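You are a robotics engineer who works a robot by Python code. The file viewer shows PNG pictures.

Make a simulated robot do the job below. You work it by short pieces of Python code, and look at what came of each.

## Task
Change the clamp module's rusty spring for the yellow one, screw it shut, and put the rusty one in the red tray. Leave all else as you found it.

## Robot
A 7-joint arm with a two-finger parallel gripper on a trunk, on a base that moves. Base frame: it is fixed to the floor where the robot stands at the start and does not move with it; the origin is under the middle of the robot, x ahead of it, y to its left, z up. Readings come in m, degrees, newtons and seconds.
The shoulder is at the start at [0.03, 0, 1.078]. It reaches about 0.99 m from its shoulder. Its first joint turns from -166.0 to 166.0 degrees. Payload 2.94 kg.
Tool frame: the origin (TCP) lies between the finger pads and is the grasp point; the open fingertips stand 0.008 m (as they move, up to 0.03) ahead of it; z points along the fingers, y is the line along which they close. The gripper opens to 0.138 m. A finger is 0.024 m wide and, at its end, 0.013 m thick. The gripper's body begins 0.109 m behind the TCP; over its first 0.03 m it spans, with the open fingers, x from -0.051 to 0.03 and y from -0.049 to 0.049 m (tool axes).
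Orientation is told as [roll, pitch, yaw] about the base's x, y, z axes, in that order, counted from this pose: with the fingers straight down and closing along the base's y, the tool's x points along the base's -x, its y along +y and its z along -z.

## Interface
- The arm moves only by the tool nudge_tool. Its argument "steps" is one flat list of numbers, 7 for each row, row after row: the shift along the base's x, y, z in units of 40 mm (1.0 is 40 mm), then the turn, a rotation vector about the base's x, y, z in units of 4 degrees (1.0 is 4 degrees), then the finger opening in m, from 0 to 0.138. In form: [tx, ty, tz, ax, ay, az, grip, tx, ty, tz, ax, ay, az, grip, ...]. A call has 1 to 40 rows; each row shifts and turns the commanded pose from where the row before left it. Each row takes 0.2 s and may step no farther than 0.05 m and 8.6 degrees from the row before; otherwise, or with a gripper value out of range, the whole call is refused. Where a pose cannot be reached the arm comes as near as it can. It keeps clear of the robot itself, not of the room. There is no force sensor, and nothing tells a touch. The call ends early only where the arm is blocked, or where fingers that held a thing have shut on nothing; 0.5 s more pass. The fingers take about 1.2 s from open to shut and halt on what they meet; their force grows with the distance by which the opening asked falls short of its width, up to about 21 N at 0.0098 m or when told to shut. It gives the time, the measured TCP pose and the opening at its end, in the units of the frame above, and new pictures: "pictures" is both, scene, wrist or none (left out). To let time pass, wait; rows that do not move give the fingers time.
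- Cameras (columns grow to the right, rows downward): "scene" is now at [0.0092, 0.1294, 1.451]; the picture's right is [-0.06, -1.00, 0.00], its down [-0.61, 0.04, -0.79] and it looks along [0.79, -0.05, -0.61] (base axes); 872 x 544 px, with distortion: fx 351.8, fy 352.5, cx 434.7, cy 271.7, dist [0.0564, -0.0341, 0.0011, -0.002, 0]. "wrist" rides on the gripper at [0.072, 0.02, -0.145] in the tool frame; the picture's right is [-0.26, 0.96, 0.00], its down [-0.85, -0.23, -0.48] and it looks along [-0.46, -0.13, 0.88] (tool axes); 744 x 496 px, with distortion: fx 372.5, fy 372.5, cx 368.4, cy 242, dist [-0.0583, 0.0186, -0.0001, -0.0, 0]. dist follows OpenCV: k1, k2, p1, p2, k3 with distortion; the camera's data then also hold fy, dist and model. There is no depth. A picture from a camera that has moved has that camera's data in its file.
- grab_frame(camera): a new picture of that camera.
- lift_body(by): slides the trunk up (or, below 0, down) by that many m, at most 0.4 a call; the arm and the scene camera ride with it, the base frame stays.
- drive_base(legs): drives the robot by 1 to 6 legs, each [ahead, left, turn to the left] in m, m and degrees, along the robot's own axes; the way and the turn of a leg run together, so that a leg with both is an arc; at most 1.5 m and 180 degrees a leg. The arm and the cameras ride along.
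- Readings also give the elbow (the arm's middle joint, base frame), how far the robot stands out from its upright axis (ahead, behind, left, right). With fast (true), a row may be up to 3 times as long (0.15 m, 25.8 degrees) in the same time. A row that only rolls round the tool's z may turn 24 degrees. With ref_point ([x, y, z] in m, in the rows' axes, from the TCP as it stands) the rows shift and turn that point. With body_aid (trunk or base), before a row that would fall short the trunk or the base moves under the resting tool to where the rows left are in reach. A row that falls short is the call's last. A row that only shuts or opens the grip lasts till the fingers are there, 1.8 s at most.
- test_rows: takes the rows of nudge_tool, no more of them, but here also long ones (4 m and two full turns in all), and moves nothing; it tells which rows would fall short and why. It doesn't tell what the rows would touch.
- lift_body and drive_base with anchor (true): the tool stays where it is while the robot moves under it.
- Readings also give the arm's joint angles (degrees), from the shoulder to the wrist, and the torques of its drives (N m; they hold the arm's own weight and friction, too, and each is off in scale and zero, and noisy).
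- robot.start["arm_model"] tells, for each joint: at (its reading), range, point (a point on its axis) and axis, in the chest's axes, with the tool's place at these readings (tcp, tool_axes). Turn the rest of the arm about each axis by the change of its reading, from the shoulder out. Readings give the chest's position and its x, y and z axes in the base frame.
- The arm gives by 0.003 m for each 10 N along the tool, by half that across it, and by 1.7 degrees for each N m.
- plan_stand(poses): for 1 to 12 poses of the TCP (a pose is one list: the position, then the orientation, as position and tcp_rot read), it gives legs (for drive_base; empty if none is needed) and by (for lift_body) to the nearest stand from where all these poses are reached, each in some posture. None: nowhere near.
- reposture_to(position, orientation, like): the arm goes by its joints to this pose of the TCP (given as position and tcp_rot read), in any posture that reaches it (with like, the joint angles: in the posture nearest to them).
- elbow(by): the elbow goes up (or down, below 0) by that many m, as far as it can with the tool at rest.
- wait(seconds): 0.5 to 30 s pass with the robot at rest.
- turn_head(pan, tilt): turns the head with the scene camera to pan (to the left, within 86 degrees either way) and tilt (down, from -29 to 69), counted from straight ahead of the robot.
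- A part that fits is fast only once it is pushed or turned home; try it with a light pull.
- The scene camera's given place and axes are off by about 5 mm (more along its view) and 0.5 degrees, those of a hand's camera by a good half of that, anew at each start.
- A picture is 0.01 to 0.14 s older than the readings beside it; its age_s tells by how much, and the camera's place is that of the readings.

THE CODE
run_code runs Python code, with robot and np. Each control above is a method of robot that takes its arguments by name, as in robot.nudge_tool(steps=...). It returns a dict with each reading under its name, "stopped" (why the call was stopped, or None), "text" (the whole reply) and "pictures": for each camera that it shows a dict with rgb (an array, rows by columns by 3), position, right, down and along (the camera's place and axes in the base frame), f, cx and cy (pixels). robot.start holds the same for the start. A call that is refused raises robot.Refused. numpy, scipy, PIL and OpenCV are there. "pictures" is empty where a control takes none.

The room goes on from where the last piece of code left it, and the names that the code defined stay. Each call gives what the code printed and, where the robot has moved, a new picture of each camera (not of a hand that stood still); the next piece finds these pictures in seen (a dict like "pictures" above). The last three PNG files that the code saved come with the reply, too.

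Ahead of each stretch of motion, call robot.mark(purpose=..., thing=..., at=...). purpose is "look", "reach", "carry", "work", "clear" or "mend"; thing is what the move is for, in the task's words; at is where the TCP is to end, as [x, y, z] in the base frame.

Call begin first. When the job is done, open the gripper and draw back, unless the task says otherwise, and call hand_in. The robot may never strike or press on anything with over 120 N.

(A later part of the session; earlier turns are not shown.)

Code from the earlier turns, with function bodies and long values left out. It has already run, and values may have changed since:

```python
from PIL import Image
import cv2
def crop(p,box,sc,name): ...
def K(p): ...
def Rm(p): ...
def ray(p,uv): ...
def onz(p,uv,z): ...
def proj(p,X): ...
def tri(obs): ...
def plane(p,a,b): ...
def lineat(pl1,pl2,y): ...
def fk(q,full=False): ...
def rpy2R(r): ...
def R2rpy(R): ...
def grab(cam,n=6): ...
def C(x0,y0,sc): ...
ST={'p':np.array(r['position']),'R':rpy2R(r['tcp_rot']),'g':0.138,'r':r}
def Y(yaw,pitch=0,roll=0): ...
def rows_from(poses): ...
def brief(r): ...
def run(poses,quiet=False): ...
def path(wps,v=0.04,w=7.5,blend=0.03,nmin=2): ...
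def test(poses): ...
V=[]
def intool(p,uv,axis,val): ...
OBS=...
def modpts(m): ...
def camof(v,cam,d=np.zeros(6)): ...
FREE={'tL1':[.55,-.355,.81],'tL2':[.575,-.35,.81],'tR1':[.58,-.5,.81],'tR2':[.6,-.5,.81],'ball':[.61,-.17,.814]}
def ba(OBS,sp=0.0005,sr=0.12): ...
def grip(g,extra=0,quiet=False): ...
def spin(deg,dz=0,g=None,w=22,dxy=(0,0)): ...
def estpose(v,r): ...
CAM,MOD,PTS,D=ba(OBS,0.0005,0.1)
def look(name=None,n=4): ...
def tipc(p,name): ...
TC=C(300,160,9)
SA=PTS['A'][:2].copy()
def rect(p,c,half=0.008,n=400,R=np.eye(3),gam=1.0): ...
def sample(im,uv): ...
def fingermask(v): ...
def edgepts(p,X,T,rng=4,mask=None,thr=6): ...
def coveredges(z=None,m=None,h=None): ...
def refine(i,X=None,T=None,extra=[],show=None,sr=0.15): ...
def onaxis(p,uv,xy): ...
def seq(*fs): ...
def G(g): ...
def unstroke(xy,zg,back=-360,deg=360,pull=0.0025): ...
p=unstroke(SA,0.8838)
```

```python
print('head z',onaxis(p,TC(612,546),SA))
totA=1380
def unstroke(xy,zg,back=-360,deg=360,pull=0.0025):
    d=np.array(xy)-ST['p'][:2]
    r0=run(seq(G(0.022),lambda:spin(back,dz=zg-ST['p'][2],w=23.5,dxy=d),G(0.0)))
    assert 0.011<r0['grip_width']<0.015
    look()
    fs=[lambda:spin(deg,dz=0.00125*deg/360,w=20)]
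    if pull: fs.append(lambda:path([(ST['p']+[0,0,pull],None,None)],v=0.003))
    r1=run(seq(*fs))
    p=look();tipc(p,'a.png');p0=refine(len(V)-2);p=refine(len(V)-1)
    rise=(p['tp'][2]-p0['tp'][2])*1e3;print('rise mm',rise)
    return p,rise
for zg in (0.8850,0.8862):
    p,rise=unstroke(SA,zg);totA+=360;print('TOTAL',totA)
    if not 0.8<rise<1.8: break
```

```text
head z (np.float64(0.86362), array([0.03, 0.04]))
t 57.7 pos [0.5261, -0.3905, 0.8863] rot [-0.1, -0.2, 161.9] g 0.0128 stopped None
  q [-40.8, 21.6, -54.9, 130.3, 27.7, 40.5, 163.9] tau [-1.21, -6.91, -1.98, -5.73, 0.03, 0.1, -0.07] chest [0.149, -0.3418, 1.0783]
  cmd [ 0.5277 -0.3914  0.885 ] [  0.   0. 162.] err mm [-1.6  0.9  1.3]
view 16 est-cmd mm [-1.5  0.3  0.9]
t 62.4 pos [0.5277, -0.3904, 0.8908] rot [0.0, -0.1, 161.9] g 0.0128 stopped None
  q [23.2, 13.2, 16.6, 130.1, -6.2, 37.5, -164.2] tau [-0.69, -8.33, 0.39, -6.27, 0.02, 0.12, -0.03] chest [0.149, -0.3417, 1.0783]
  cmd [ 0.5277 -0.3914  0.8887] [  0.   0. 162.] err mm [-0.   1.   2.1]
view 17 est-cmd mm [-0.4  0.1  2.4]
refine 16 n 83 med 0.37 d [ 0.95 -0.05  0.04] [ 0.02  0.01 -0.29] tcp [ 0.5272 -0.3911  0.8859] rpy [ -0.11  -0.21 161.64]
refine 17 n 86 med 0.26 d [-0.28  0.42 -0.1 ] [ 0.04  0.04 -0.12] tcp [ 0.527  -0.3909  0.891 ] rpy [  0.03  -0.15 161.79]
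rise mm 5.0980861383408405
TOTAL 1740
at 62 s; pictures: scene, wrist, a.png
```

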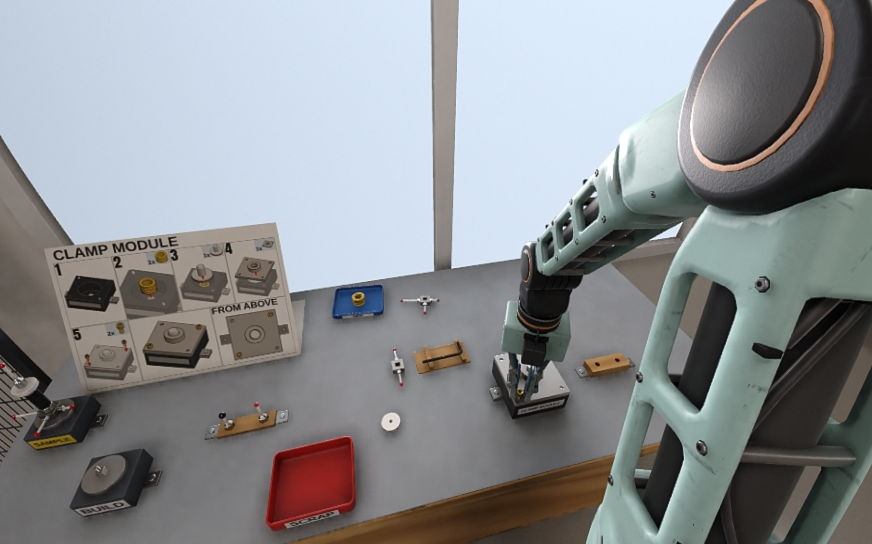

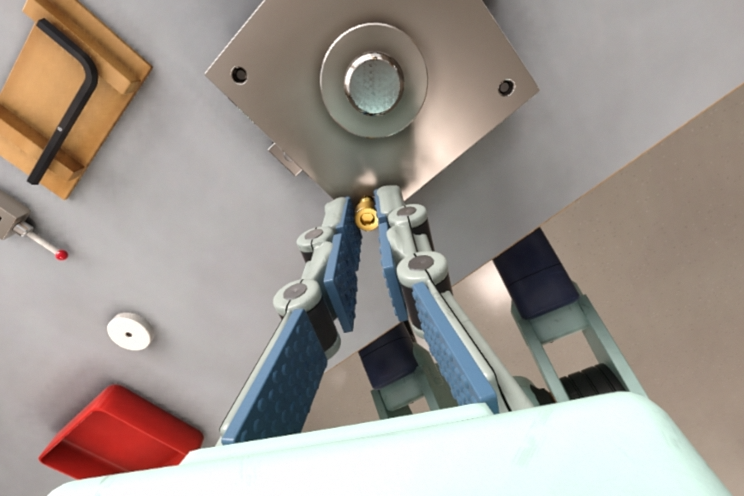

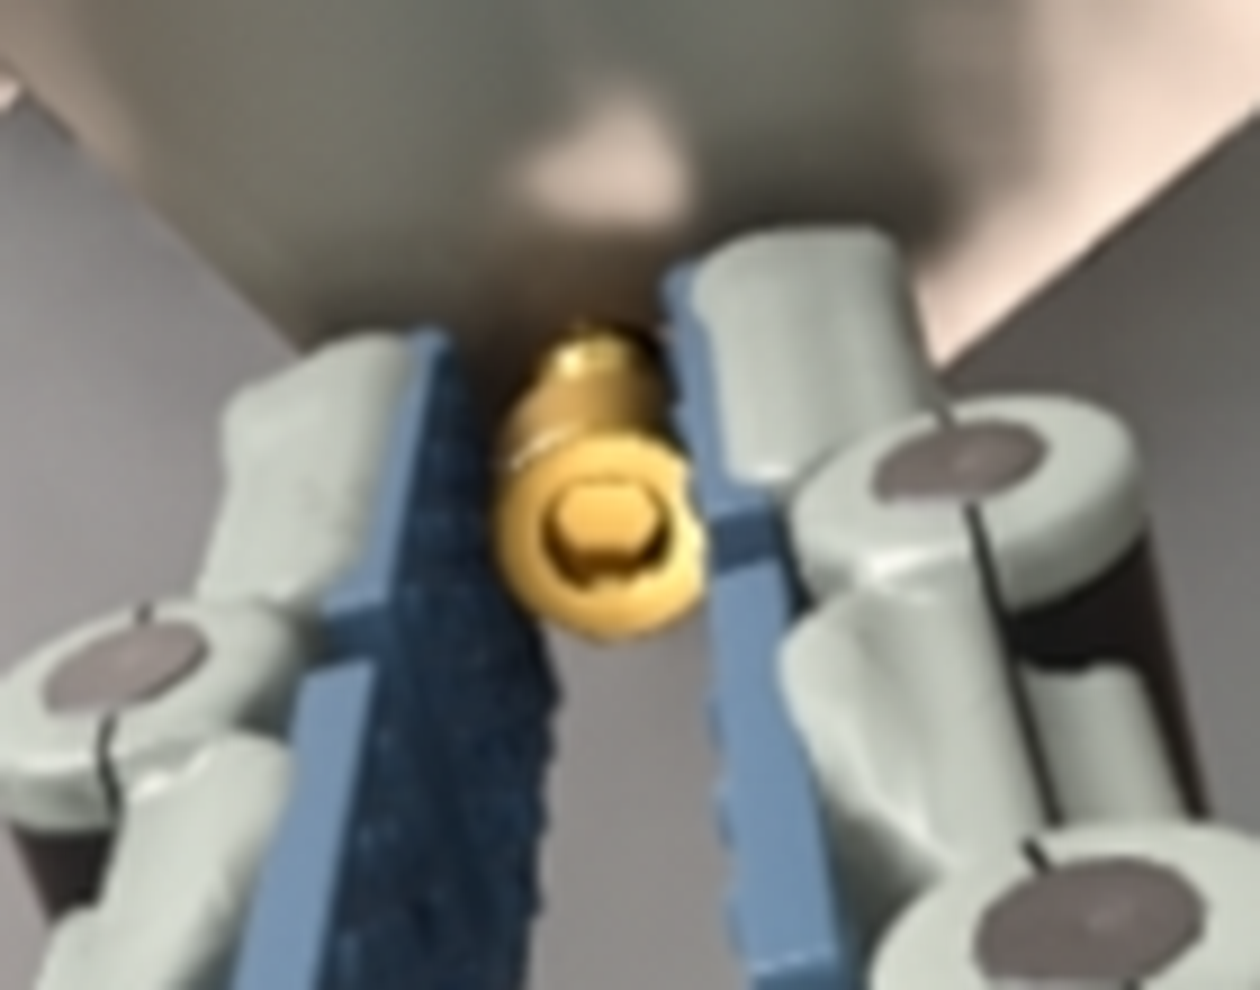

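```python
def darkc(p,uv,r=12):
    x,y=int(round(uv[0])),int(round(uv[1]));im=p['rgb'][y-r:y+r+1,x-r:x+r+1,0].astype(np.float32)
    im=cv2.resize(im,None,fx=8,fy=8,interpolation=cv2.INTER_CUBIC);c=im[8*r+4,8*r+4]
    th=(np.percentile(im,80)+c)/2+8;n,l=cv2.connectedComponents((im<th).astype(np.uint8));m=l==l[8*r+4,8*r+4]
    yy,xx=np.nonzero(m);return (x-r+(xx.mean()+.5)/8-.5,y-r+(yy.mean()+.5)/8-.5)
cams={i:refine(i) for i in (0,1,2,5,8)}
c=C(575,225,8)
H1,e=tri([(cams[2],OBS[2]['h1']),(cams[5],OBS[5]['h1']),(cams[8],c(597,536))]);print(H1,e)
H2,e=tri([(cams[0],darkc(V[0],(236,266),8)),(cams[8],c(885,771))]);print(H2,e)
for z in (.816,.82,.824): print(z,onz(cams[8],c(597,536),z),onz(cams[5],OBS[5]['h1'],z),onz(cams[8],c(885,771),z),onz(cams[0],darkc(V[0],(236,266),8),z))
for uv in [(318,548),(613,303),(852,968),(1150,762)]: print(onz(cams[8],c(*uv),H2[2]))
for uv in [(203,432),(482,190)]: print(onz(cams[8],c(*uv),.80))
Image.fromarray(rect(cams[8],(H1+H2)/2*[1,1,0]+[0,0,H2[2]],half=.05,n=1000)).save('a.png')
```

```text
refine 0 n 105 med 0.15 d [ 0.86  0.05 -1.68] [-0.03  0.01  0.44] tcp [ 0.5494 -0.4602  1.    ] rpy [-0.25  0.13 -4.58]
refine 1 n 107 med 0.18 d [ 0.34 -1.23 -1.79] [0.05 0.03 0.14] tcp [ 0.539  -0.4159  0.9577] rpy [ -0.11  -0.15 -84.9 ]
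refine 2 n 91 med 0.15 d [0.29 0.14 0.03] [ 0.01 -0.02 -0.01] tcp [ 0.5306 -0.3939  0.9239] rpy [   0.17   -0.01 -165.02]
refine 5 n 106 med 0.25 d [ 0.35 -0.13  0.64] [ 0.03  0.1  -0.01] tcp [ 0.5282 -0.3908  0.8909] rpy [  -0.26   -0.09 -150.12]
refine 8 n 102 med 0.14 d [ 0.17 -0.03  0.4 ] [-0.02 -0.01 -0.01] tcp [ 0.528  -0.3913  0.8823] rpy [   0.13   -0.3  -120.12]
[ 0.6145 -0.5895  0.8169] [array([-0. , -0.5]), array([-0. , -0.3]), array([-0.3,  0.5])]
[ 0.622  -0.6333  0.8192] [array([0. , 0.2]), array([-0.3, -0. ])]
0.816 [ 0.615  -0.5903  0.816 ] [ 0.6144 -0.5905  0.816 ] [ 0.6227 -0.6381  0.816 ] [ 0.6232 -0.6352  0.816 ]
0.82 [ 0.6144 -0.5855  0.82  ] [ 0.6142 -0.5866  0.82  ] [ 0.622  -0.6324  0.82  ] [ 0.6215 -0.6328  0.82  ]
0.824 [ 0.6138 -0.5807  0.824 ] [ 0.614  -0.5826  0.824 ] [ 0.6212 -0.6267  0.824 ] [ 0.6197 -0.6303  0.824 ]
[ 0.596  -0.569   0.8192]
[ 0.6264 -0.5638  0.8192]
[ 0.6095 -0.6565  0.8192]
[ 0.6407 -0.6514  0.8192]
[ 0.5957 -0.5698  0.8   ]
[ 0.627  -0.5644  0.8   ]
at 62 s; pictures: a.png
```

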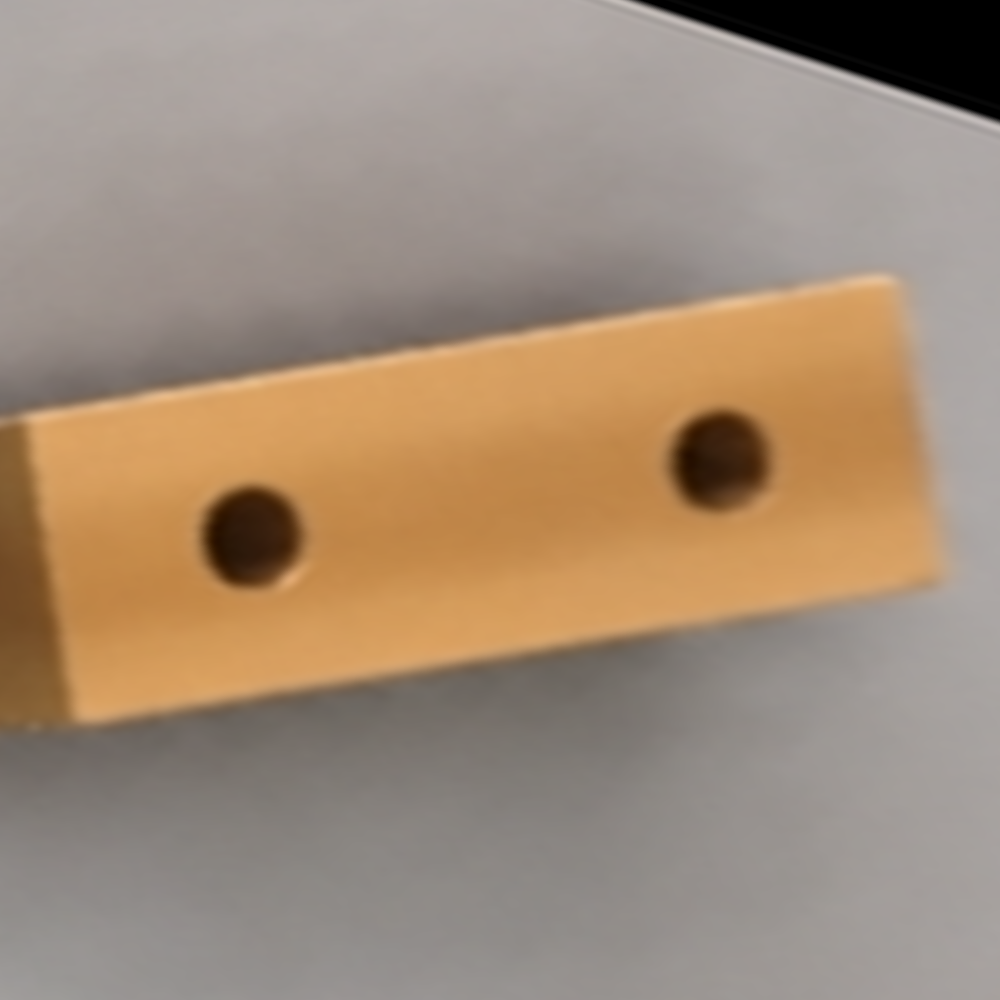

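```python
H1=np.array([0.6143,-0.5866,0.8195]);H2=np.array([0.6218,-0.633,0.8195])
robot.mark(purpose="carry",thing="front screw to the screw block",at=[*H2[:2],0.851])
ps=path([([*SA,0.915],None,None),([0.545,-0.43,0.945],Y(140),None),([0.615,-0.615,0.935],Y(50),None),([*H2[:2],0.886],Y(30),None)],w=8.3,blend=0.02)
test(ps);run(ps)
p=look('b.png');tipc(p,'a.png')
```

```text
every row is in reach
t 66.6 pos [0.6215, -0.6318, 0.8863] rot [-0.1, 0.1, 30.0] g 0.0128 stopped None
  q [23.5, 35.8, -13.1, 93.9, 9.6, 51.3, -70.6] tau [-1.16, -14.95, -1.2, -6.89, -0.14, 0.03, -0.04] chest [0.1491, -0.3417, 1.0782]
  cmd [ 0.6218 -0.633   0.886 ] [ 0.  0. 30.] err mm [-0.3  1.2  0.3]
view 18 est-cmd mm [-0.3  0.3  0.5]
at 67 s; pictures: scene, wrist, b.png, a.png
```

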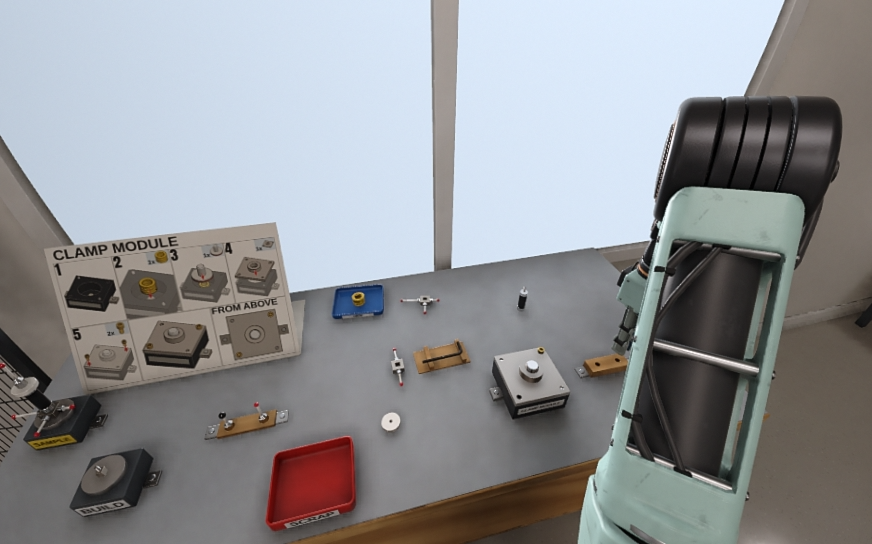

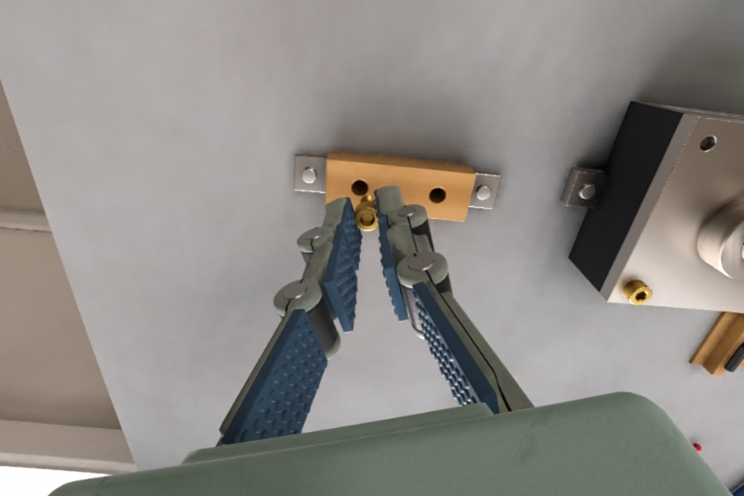

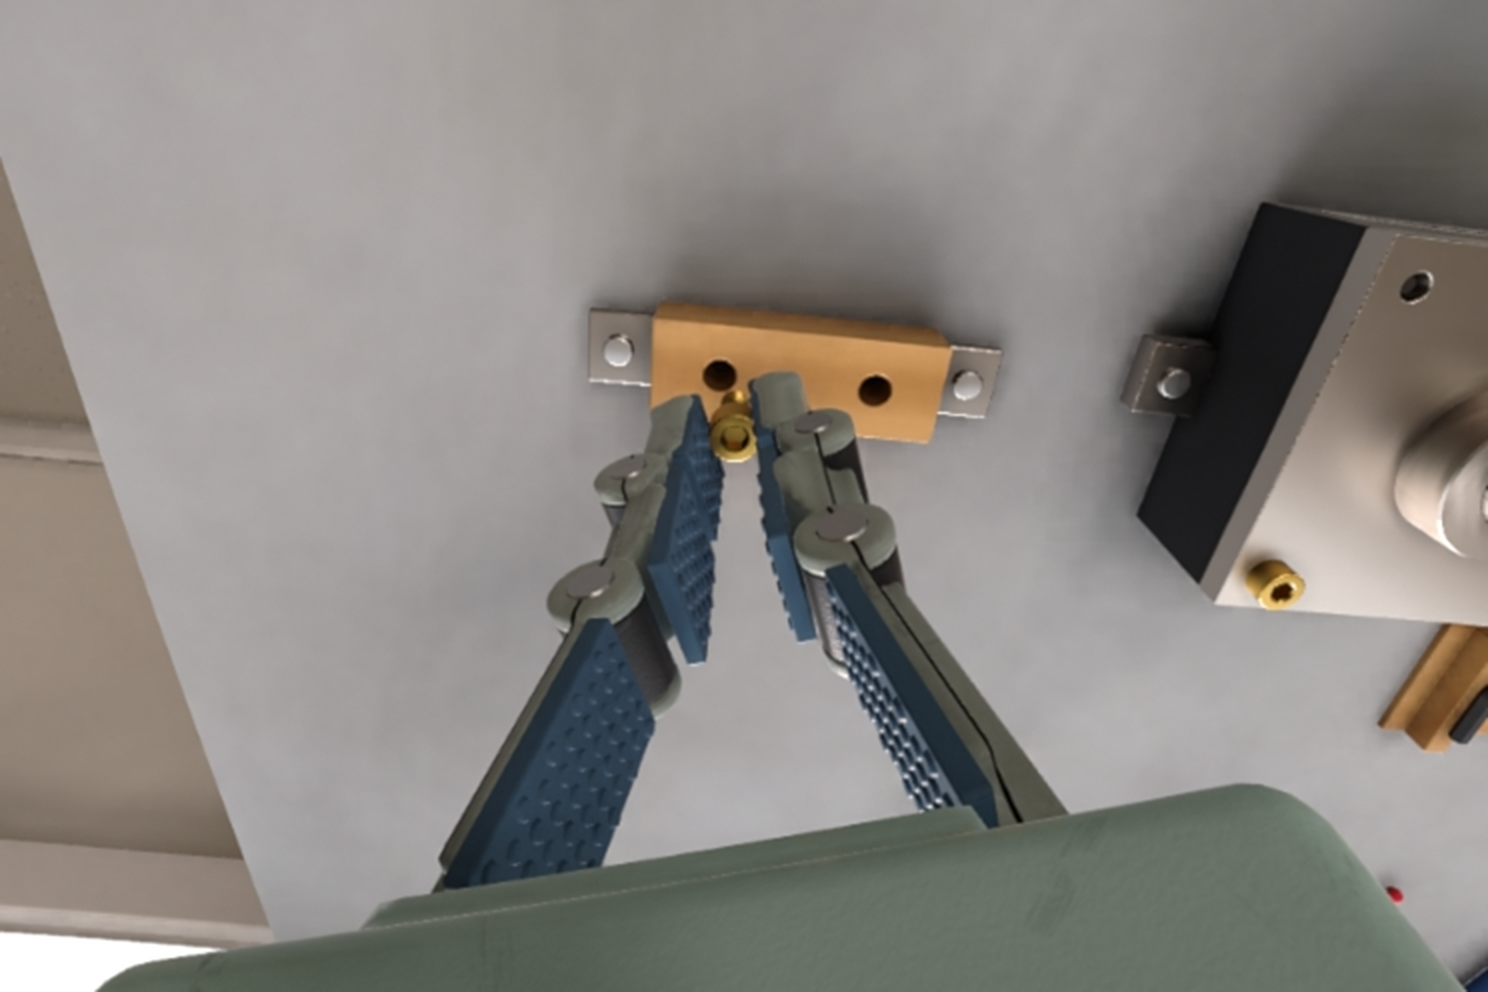

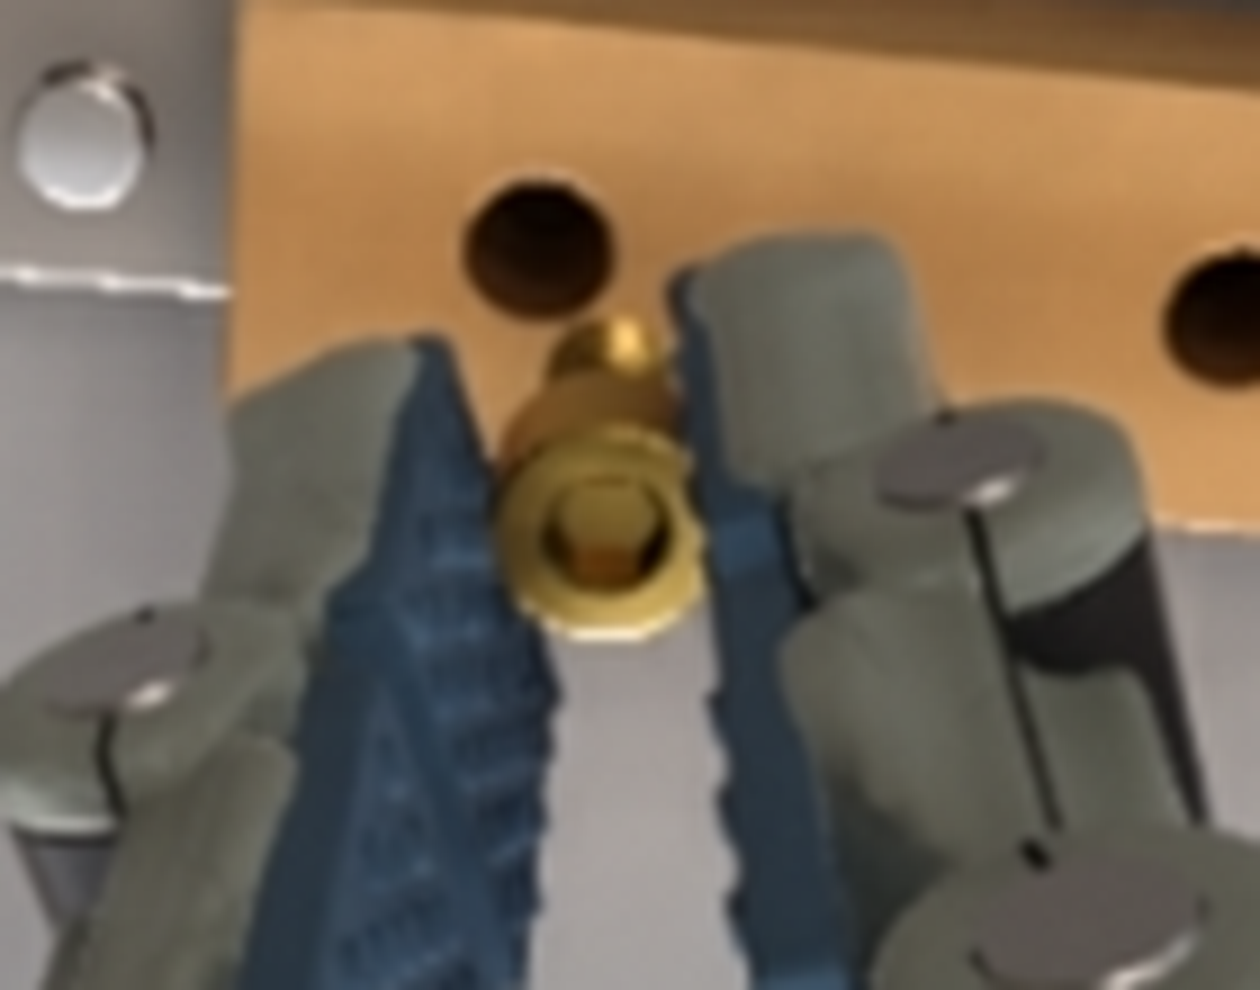

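```python
u2=darkc(p,TC(539,249));u1=darkc(p,(437,195));print(u2,TC(539,249),u1)
c=C(575,225,8)
print(tri([(cams[2],OBS[2]['h1']),(cams[5],OBS[5]['h1']),(cams[8],c(597,536)),(p,u1)]))
print(tri([(cams[0],darkc(V[0],(236,266),8)),(cams[8],c(885,771)),(p,u2)]))
for z in(.814,.816,.818):print(onz(p,u1,z),onz(p,u2,z))
for k in('cBR','cFR','pinR','B'): print(k,proj(p,PTS[k]))
print('head',intool(p,TC(607,535),2,0.0223),'tip edge',intool(p,TC(608,314),0,0.0035))
crop(p,(550,85,744,320),6,'a.png')
crop(V[8],(335,5,655,325),4.5,'b.png')
crop(V[17],(0,0,560,280),3,'c.png')
```

```text
(np.float64(359.57494075829385), np.float64(187.54263051982247)) (359.3888888888889, 187.16666666666666) (np.float64(437.05924618245115), np.float64(194.98013588891527))
(array([ 0.6148, -0.5902,  0.8164]), [array([ 0.5, -1. ]), array([ 0.5, -0.7]), array([-0. ,  0.3]), array([ 0.7, -1.2])])
(array([ 0.6231, -0.6368,  0.816 ]), [array([-1.4,  0.4]), array([-0.1, -1.2]), array([ 1.3, -0. ])])
[ 0.6165 -0.5896  0.814 ] [ 0.6241 -0.6374  0.814 ]
[ 0.6158 -0.5902  0.816 ] [ 0.6234 -0.6376  0.816 ]
[ 0.6152 -0.5908  0.818 ] [ 0.6226 -0.6377  0.818 ]
cBR [[609.5338 299.5596]]
cFR [[700.7572 113.3869]]
pinR [[710.9101 140.3384]]
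B [[643.9196 293.5188]]
head [ 0.0006 -0.0002  0.0223] tip edge [0.0035 0.0006 0.048 ]
at 67 s; pictures: a.png, b.png, c.png
```

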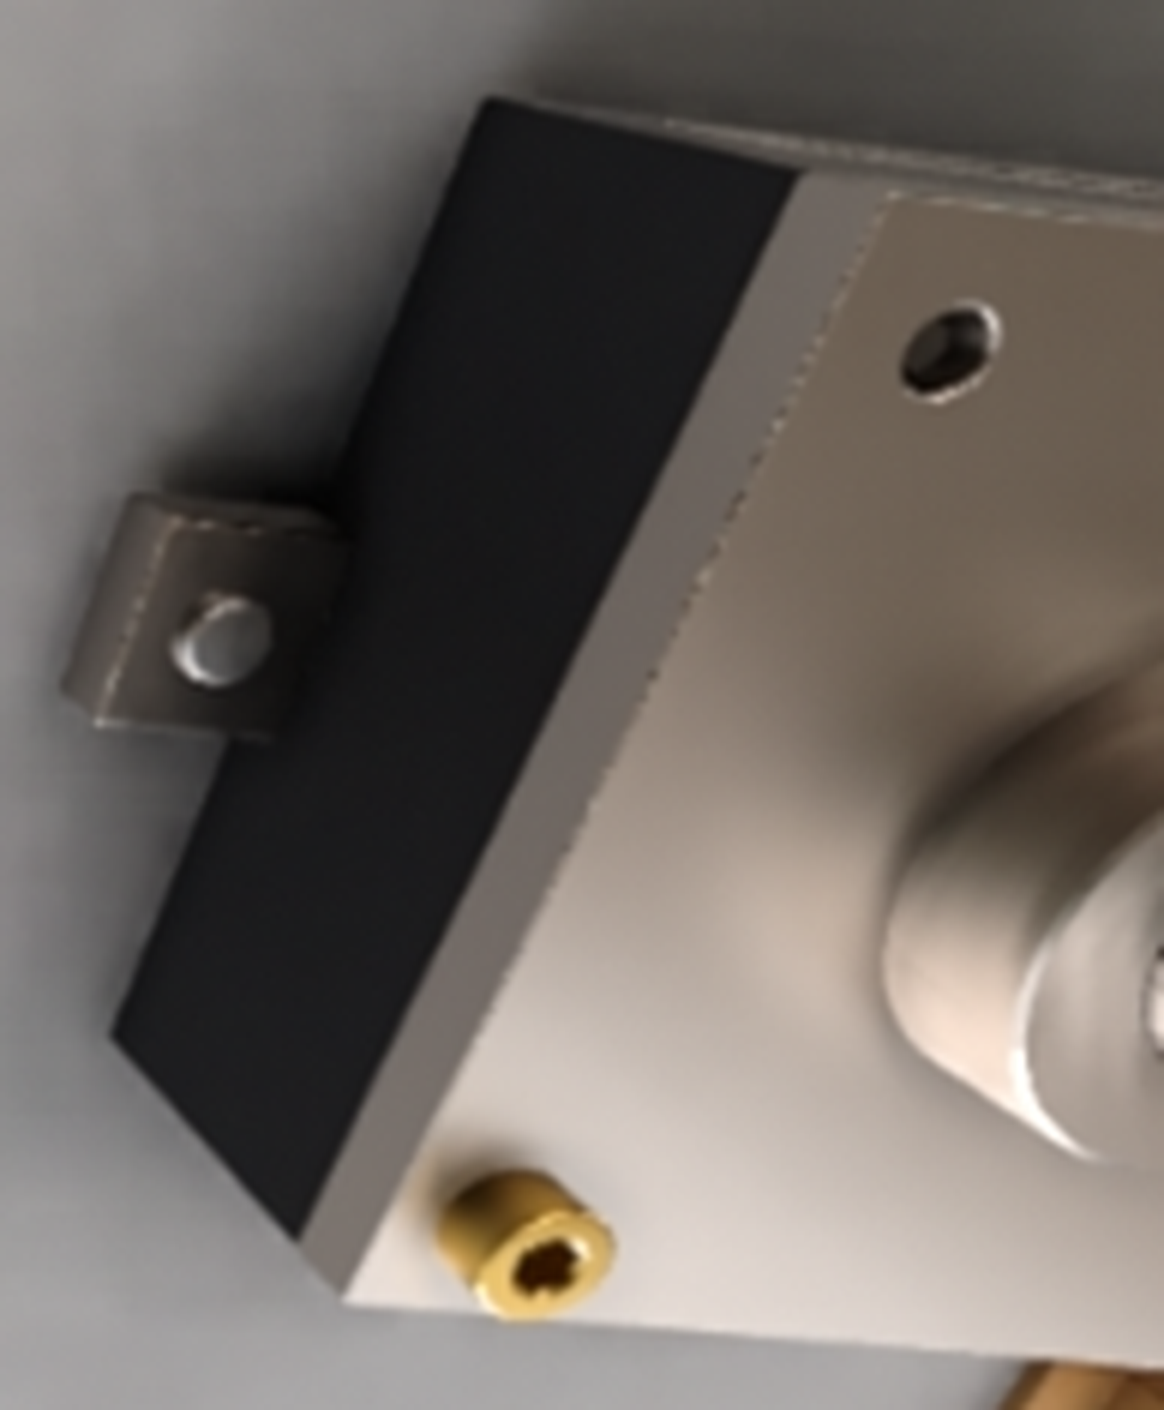

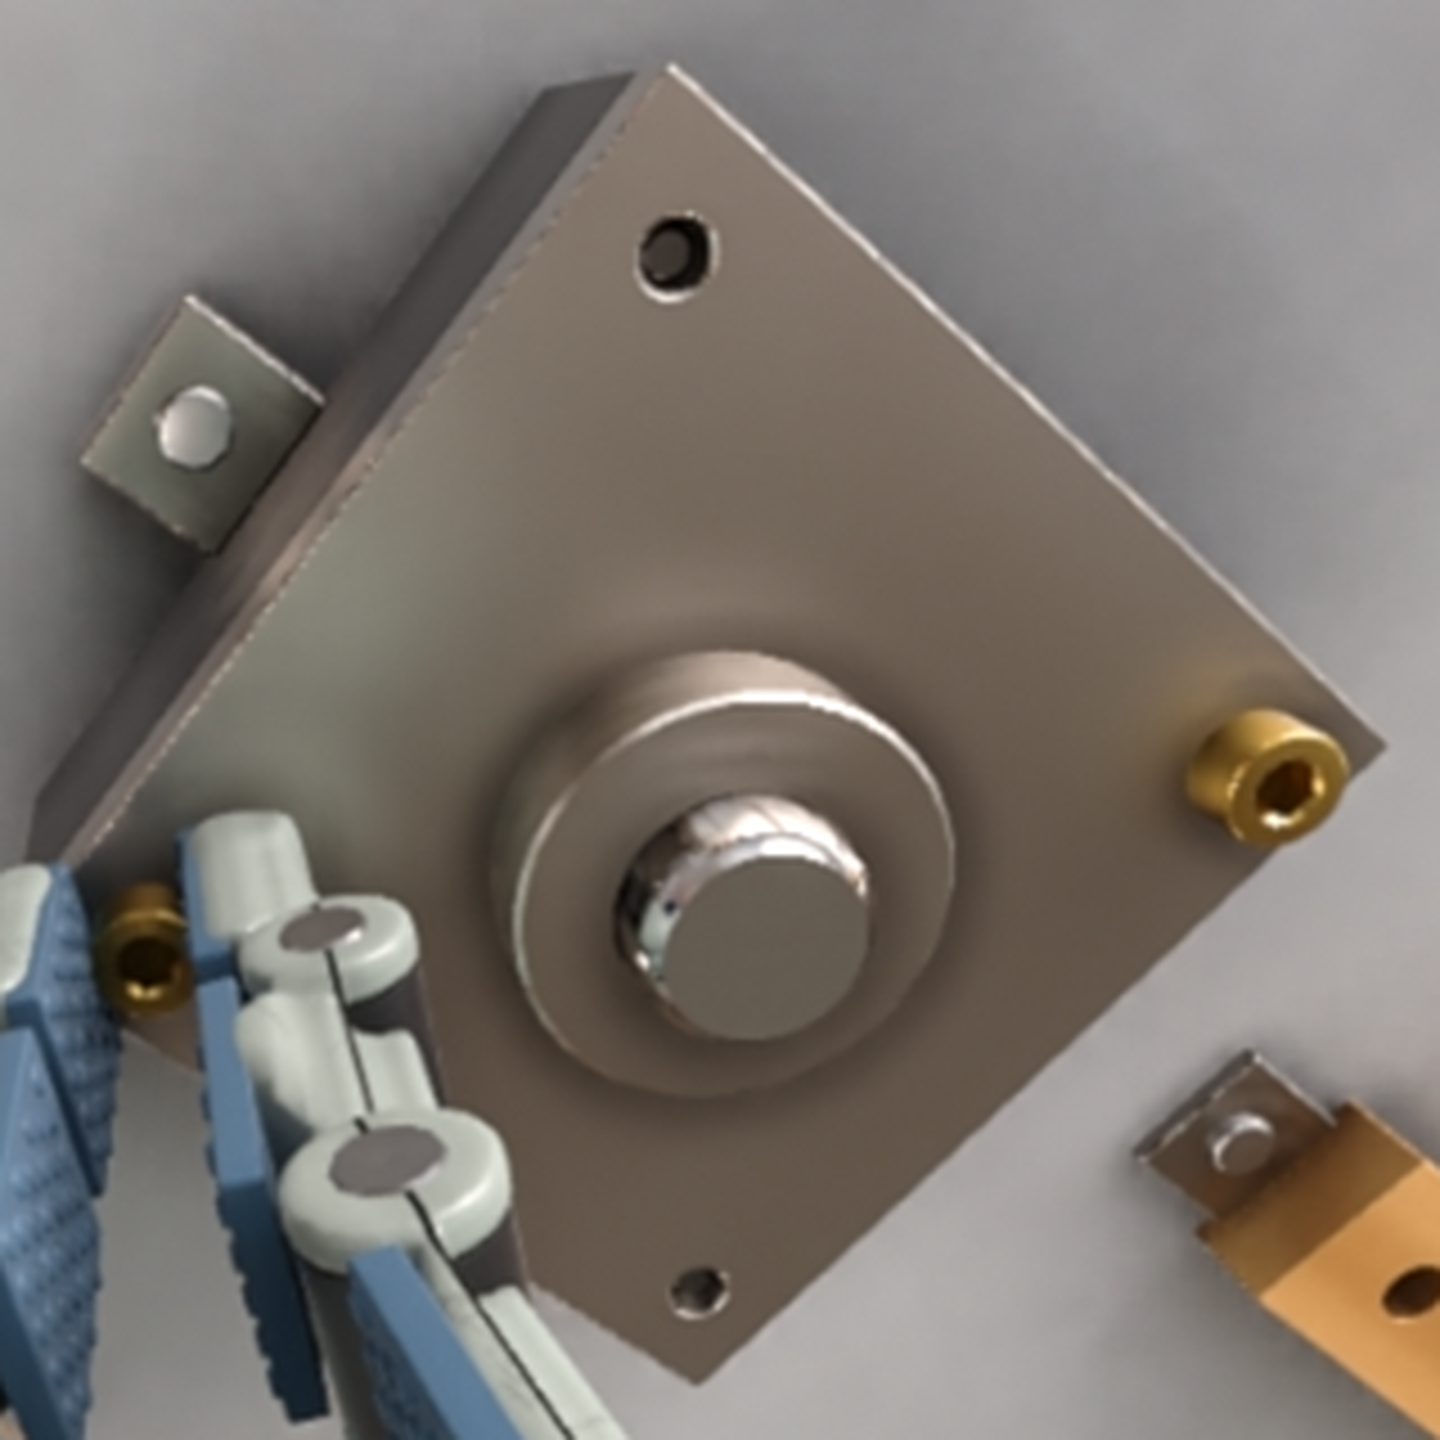

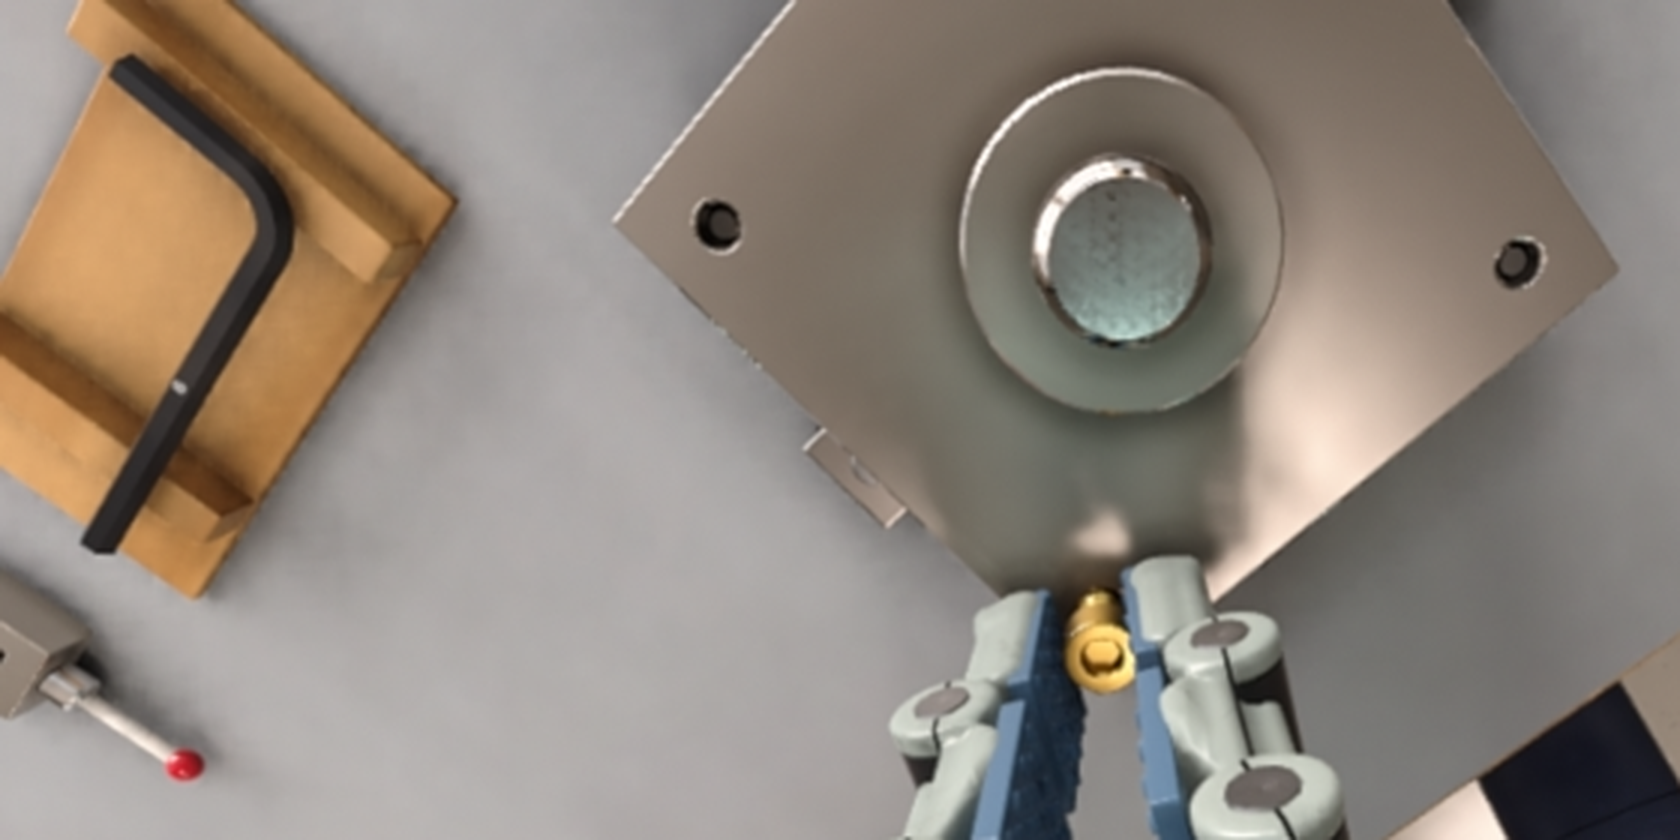

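```python
a=C(550,85,6);b=C(335,5,4.5);c=C(0,0,3);c8=C(575,225,8)
OBS[18]={'cFR':a(888,192),'cBR':a(342,1302),'pinR':a(951,352),'B':a(545,1267),'tR1':a(172,520),'tR2':a(97,725),'h1':u1,'h2':u2,'botBR':a(108,1035),'botFR':a(485,96)}
OBS[8]={'cBL':b(671,62),'cBR':b(1388,745),'cFR':b(697,1386),'pinL':b(678,256),'pinR':b(700,1292),'B':b(1288,788),'rod':b(767,946),'boss':b(739,897),'tL1':b(78,462),'tL2':b(189,294),'h1':c8(597,537),'h2':c8(885,771),'bk1':c8(318,548),'bk2':c8(615,300)}
OBS[17]={'cBL':c(611,220),'cFR':c(1621,269),'pinL':c(717,226),'pinR':c(1520,262),'tL1':c(890,528),'tL2':c(803,448),'ball':c(184,765),'rod':c(1124,260),'boss':c(1122,243)}
OBS[0]['h2']=darkc(V[0],(236,266),8)
FREE.update({'h2':[.623,-.637,.816],'botBR':[.641,-.474,.8],'botFR':[.532,-.491,.8]})
for k in('botBR','botFR'): del FREE[k]
bot={k:OBS[18].pop(k) for k in('botBR','botFR')}
CAM,MOD,PTS,D=ba(OBS,0.0006,0.1)
for k in PTS: print(k,PTS[k])
DD=dict(zip(OBS,D));p=camof(V[18],CAM,DD[18]);print('tcp',p['tp'],'cmd',ST['p'])
print('table',onaxis(p,bot['botBR'],PTS['cBR'][:2]),onaxis(p,bot['botFR'],PTS['cFR'][:2]),'cover bottom',onaxis(p,a(298,1243),PTS['cBR'][:2]),onaxis(p,a(803,172),PTS['cFR'][:2]))
for w in (.0112,.012):print('L',intool(p,TC(353,350),0,w),intool(p,TC(467,706),0,-w),'R',intool(p,TC(768,247),0,w))
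print('head',intool(p,TC(607,535),2,0.0235),'tip edge',intool(p,TC(608,314),0,0.0035))
```

```text
cost 91.73539366706149 n 244 cam [ 3.7653  0.9581 -0.0568] [-0.0101 -0.0862 -0.0518] sd [0.457  0.4103 2.9977] [0.0544 0.0707 0.1844]
mod [ 0.5782 -0.4279  9.2928  0.8502  0.0557  0.044   0.044   0.0078] sd [0.0003 0.0003 0.1849 0.0031 0.0002 0.0001 0.0001 0.0002]
[[ 0.3  -0.52  0.1  -0.08  0.11  0.13]
 [-0.09  0.53  0.26 -0.11  0.01  0.08]
 [ 0.37 -0.11  0.05  0.03  0.   -0.01]
 [ 0.1  -0.47 -0.4  -0.05 -0.01 -0.12]
 [-0.07 -0.18  0.3  -0.01 -0.06 -0.04]
 [-0.19  0.23 -0.42 -0.04 -0.06  0.09]
 [-0.17  0.09  0.38 -0.01 -0.03 -0.15]
 [-0.24  0.42 -0.26 -0.07  0.08  0.03]]
A [ 0.5277 -0.3915  0.8581]
B [ 0.6288 -0.4642  0.8581]
pinR [ 0.5419 -0.4784  0.8502]
pinL [ 0.6146 -0.3773  0.8502]
cFL [ 0.5143 -0.3819  0.8499]
cFR [ 0.5323 -0.4918  0.8499]
cBR [ 0.6422 -0.4738  0.8499]
cBL [ 0.6242 -0.3639  0.8499]
tL1 [ 0.5536 -0.3532  0.8049]
tL2 [ 0.5776 -0.3494  0.8056]
tR1 [ 0.5793 -0.5062  0.8062]
tR2 [ 0.6026 -0.5026  0.8065]
ball [ 0.6034 -0.1653  0.8013]
rod [ 0.5782 -0.4277  0.8764]
boss [ 0.5791 -0.4281  0.8641]
h1 [ 0.6151 -0.5901  0.8163]
bk1 [ 0.5961 -0.5714  0.8172]
bk2 [ 0.6275 -0.5677  0.8155]
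h2 [ 0.6228 -0.6373  0.8166]
tcp [ 0.6213 -0.6325  0.886 ] cmd [ 0.6218 -0.633   0.886 ]
table (np.float64(0.79649), array([-0.27,  0.15])) (np.float64(0.79719), array([-0.09, -0.01])) cover bottom (np.float64(0.84026), array([-0.53,  0.28])) (np.float64(0.84073), array([0.06, 0.  ]))
L [ 0.0112 -0.0121  0.0321] [-0.0112 -0.0119  0.0298] R [0.0112 0.012  0.0317]
L [ 0.012  -0.0117  0.0299] [-0.012  -0.0122  0.0314] R [0.012  0.0121 0.0295]
head [ 0.0002 -0.0002  0.0235] tip edge [0.0035 0.0007 0.0482]
at 67 s; pictures: none, as the robot has not moved
```

```python
SA=PTS['A'][:2].copy();SB=PTS['B'][:2].copy();H1=PTS['h1'].copy();H2=PTS['h2'].copy();ZT=0.797
run(path([([0.6234,-0.6380,0.869],None,None)],v=0.008))
p=look();tipc(p,'a.png')
u1=darkc(p,proj(p,H1)[0]);e=onz(p,u1,H1[2])-H1;print('h1 err',e*1e3,'tcp by h1',p['tp']-e,'H2',H2)
```

```text
t 68.1 pos [0.6233, -0.6371, 0.8701] rot [-0.2, 0.1, 30.1] g 0.0128 stopped None
  q [24.3, 37.8, -12.7, 93.5, 9.9, 49.7, -71.3] tau [-1.14, -14.49, -1.11, -7.22, -0.01, 0.1, 0.01] chest [0.149, -0.3417, 1.0782]
  cmd [ 0.6234 -0.638   0.869 ] [ 0.  0. 30.] err mm [-0.1  0.9  1.1]
view 19 est-cmd mm [-1.1  0.   1.1]
h1 err [-0.3714 -0.3194  0.    ] tcp by h1 [ 0.6226 -0.6376  0.8701] H2 [ 0.6228 -0.6373  0.8166]
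at 68 s; pictures: scene, wrist, a.png
```

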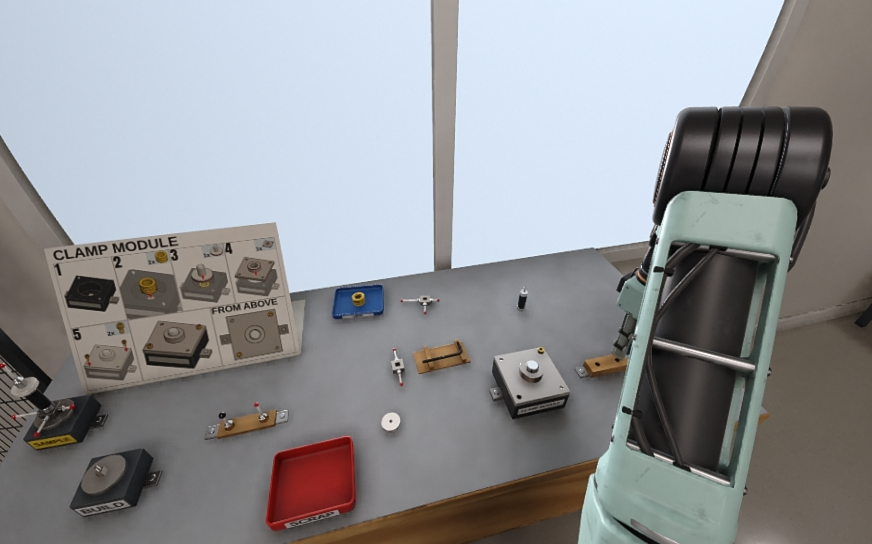

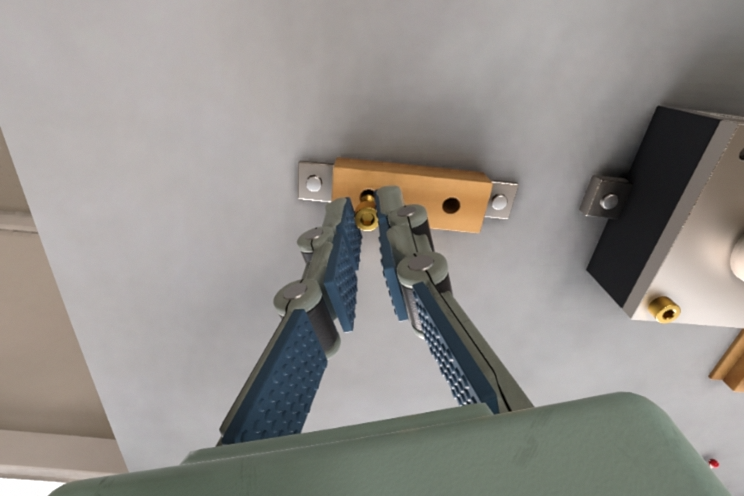

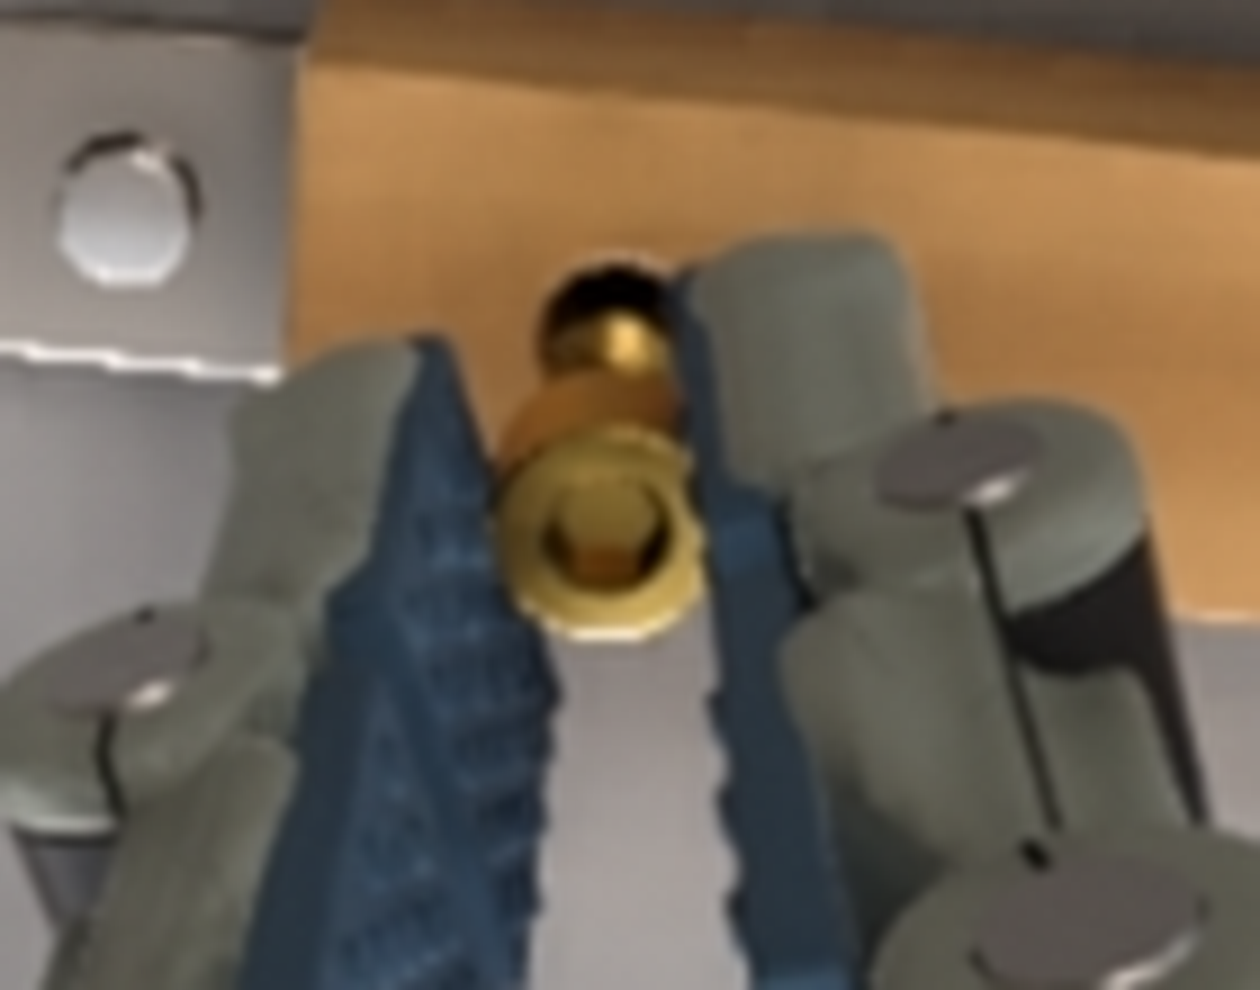

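```python
run(path([([0.6234,-0.6378,0.8482],None,None)],v=0.006))
p=look();tipc(p,'a.png')
```

```text
t 69.6 pos [0.6227, -0.6372, 0.8502] rot [-0.2, 0.2, 30.3] g 0.0128 stopped None
  q [24.5, 39.7, -12.2, 93.9, 10.3, 47.4, -71.4] tau [-0.63, -14.73, -1.11, -7.03, 0.01, 0.12, -0.06] chest [0.149, -0.3417, 1.0782]
  cmd [ 0.6234 -0.6378  0.8482] [ 0.  0. 30.] err mm [-0.7  0.6  2. ]
view 20 est-cmd mm [-0.1 -0.   1.5]
at 70 s; pictures: scene, wrist, a.png
```

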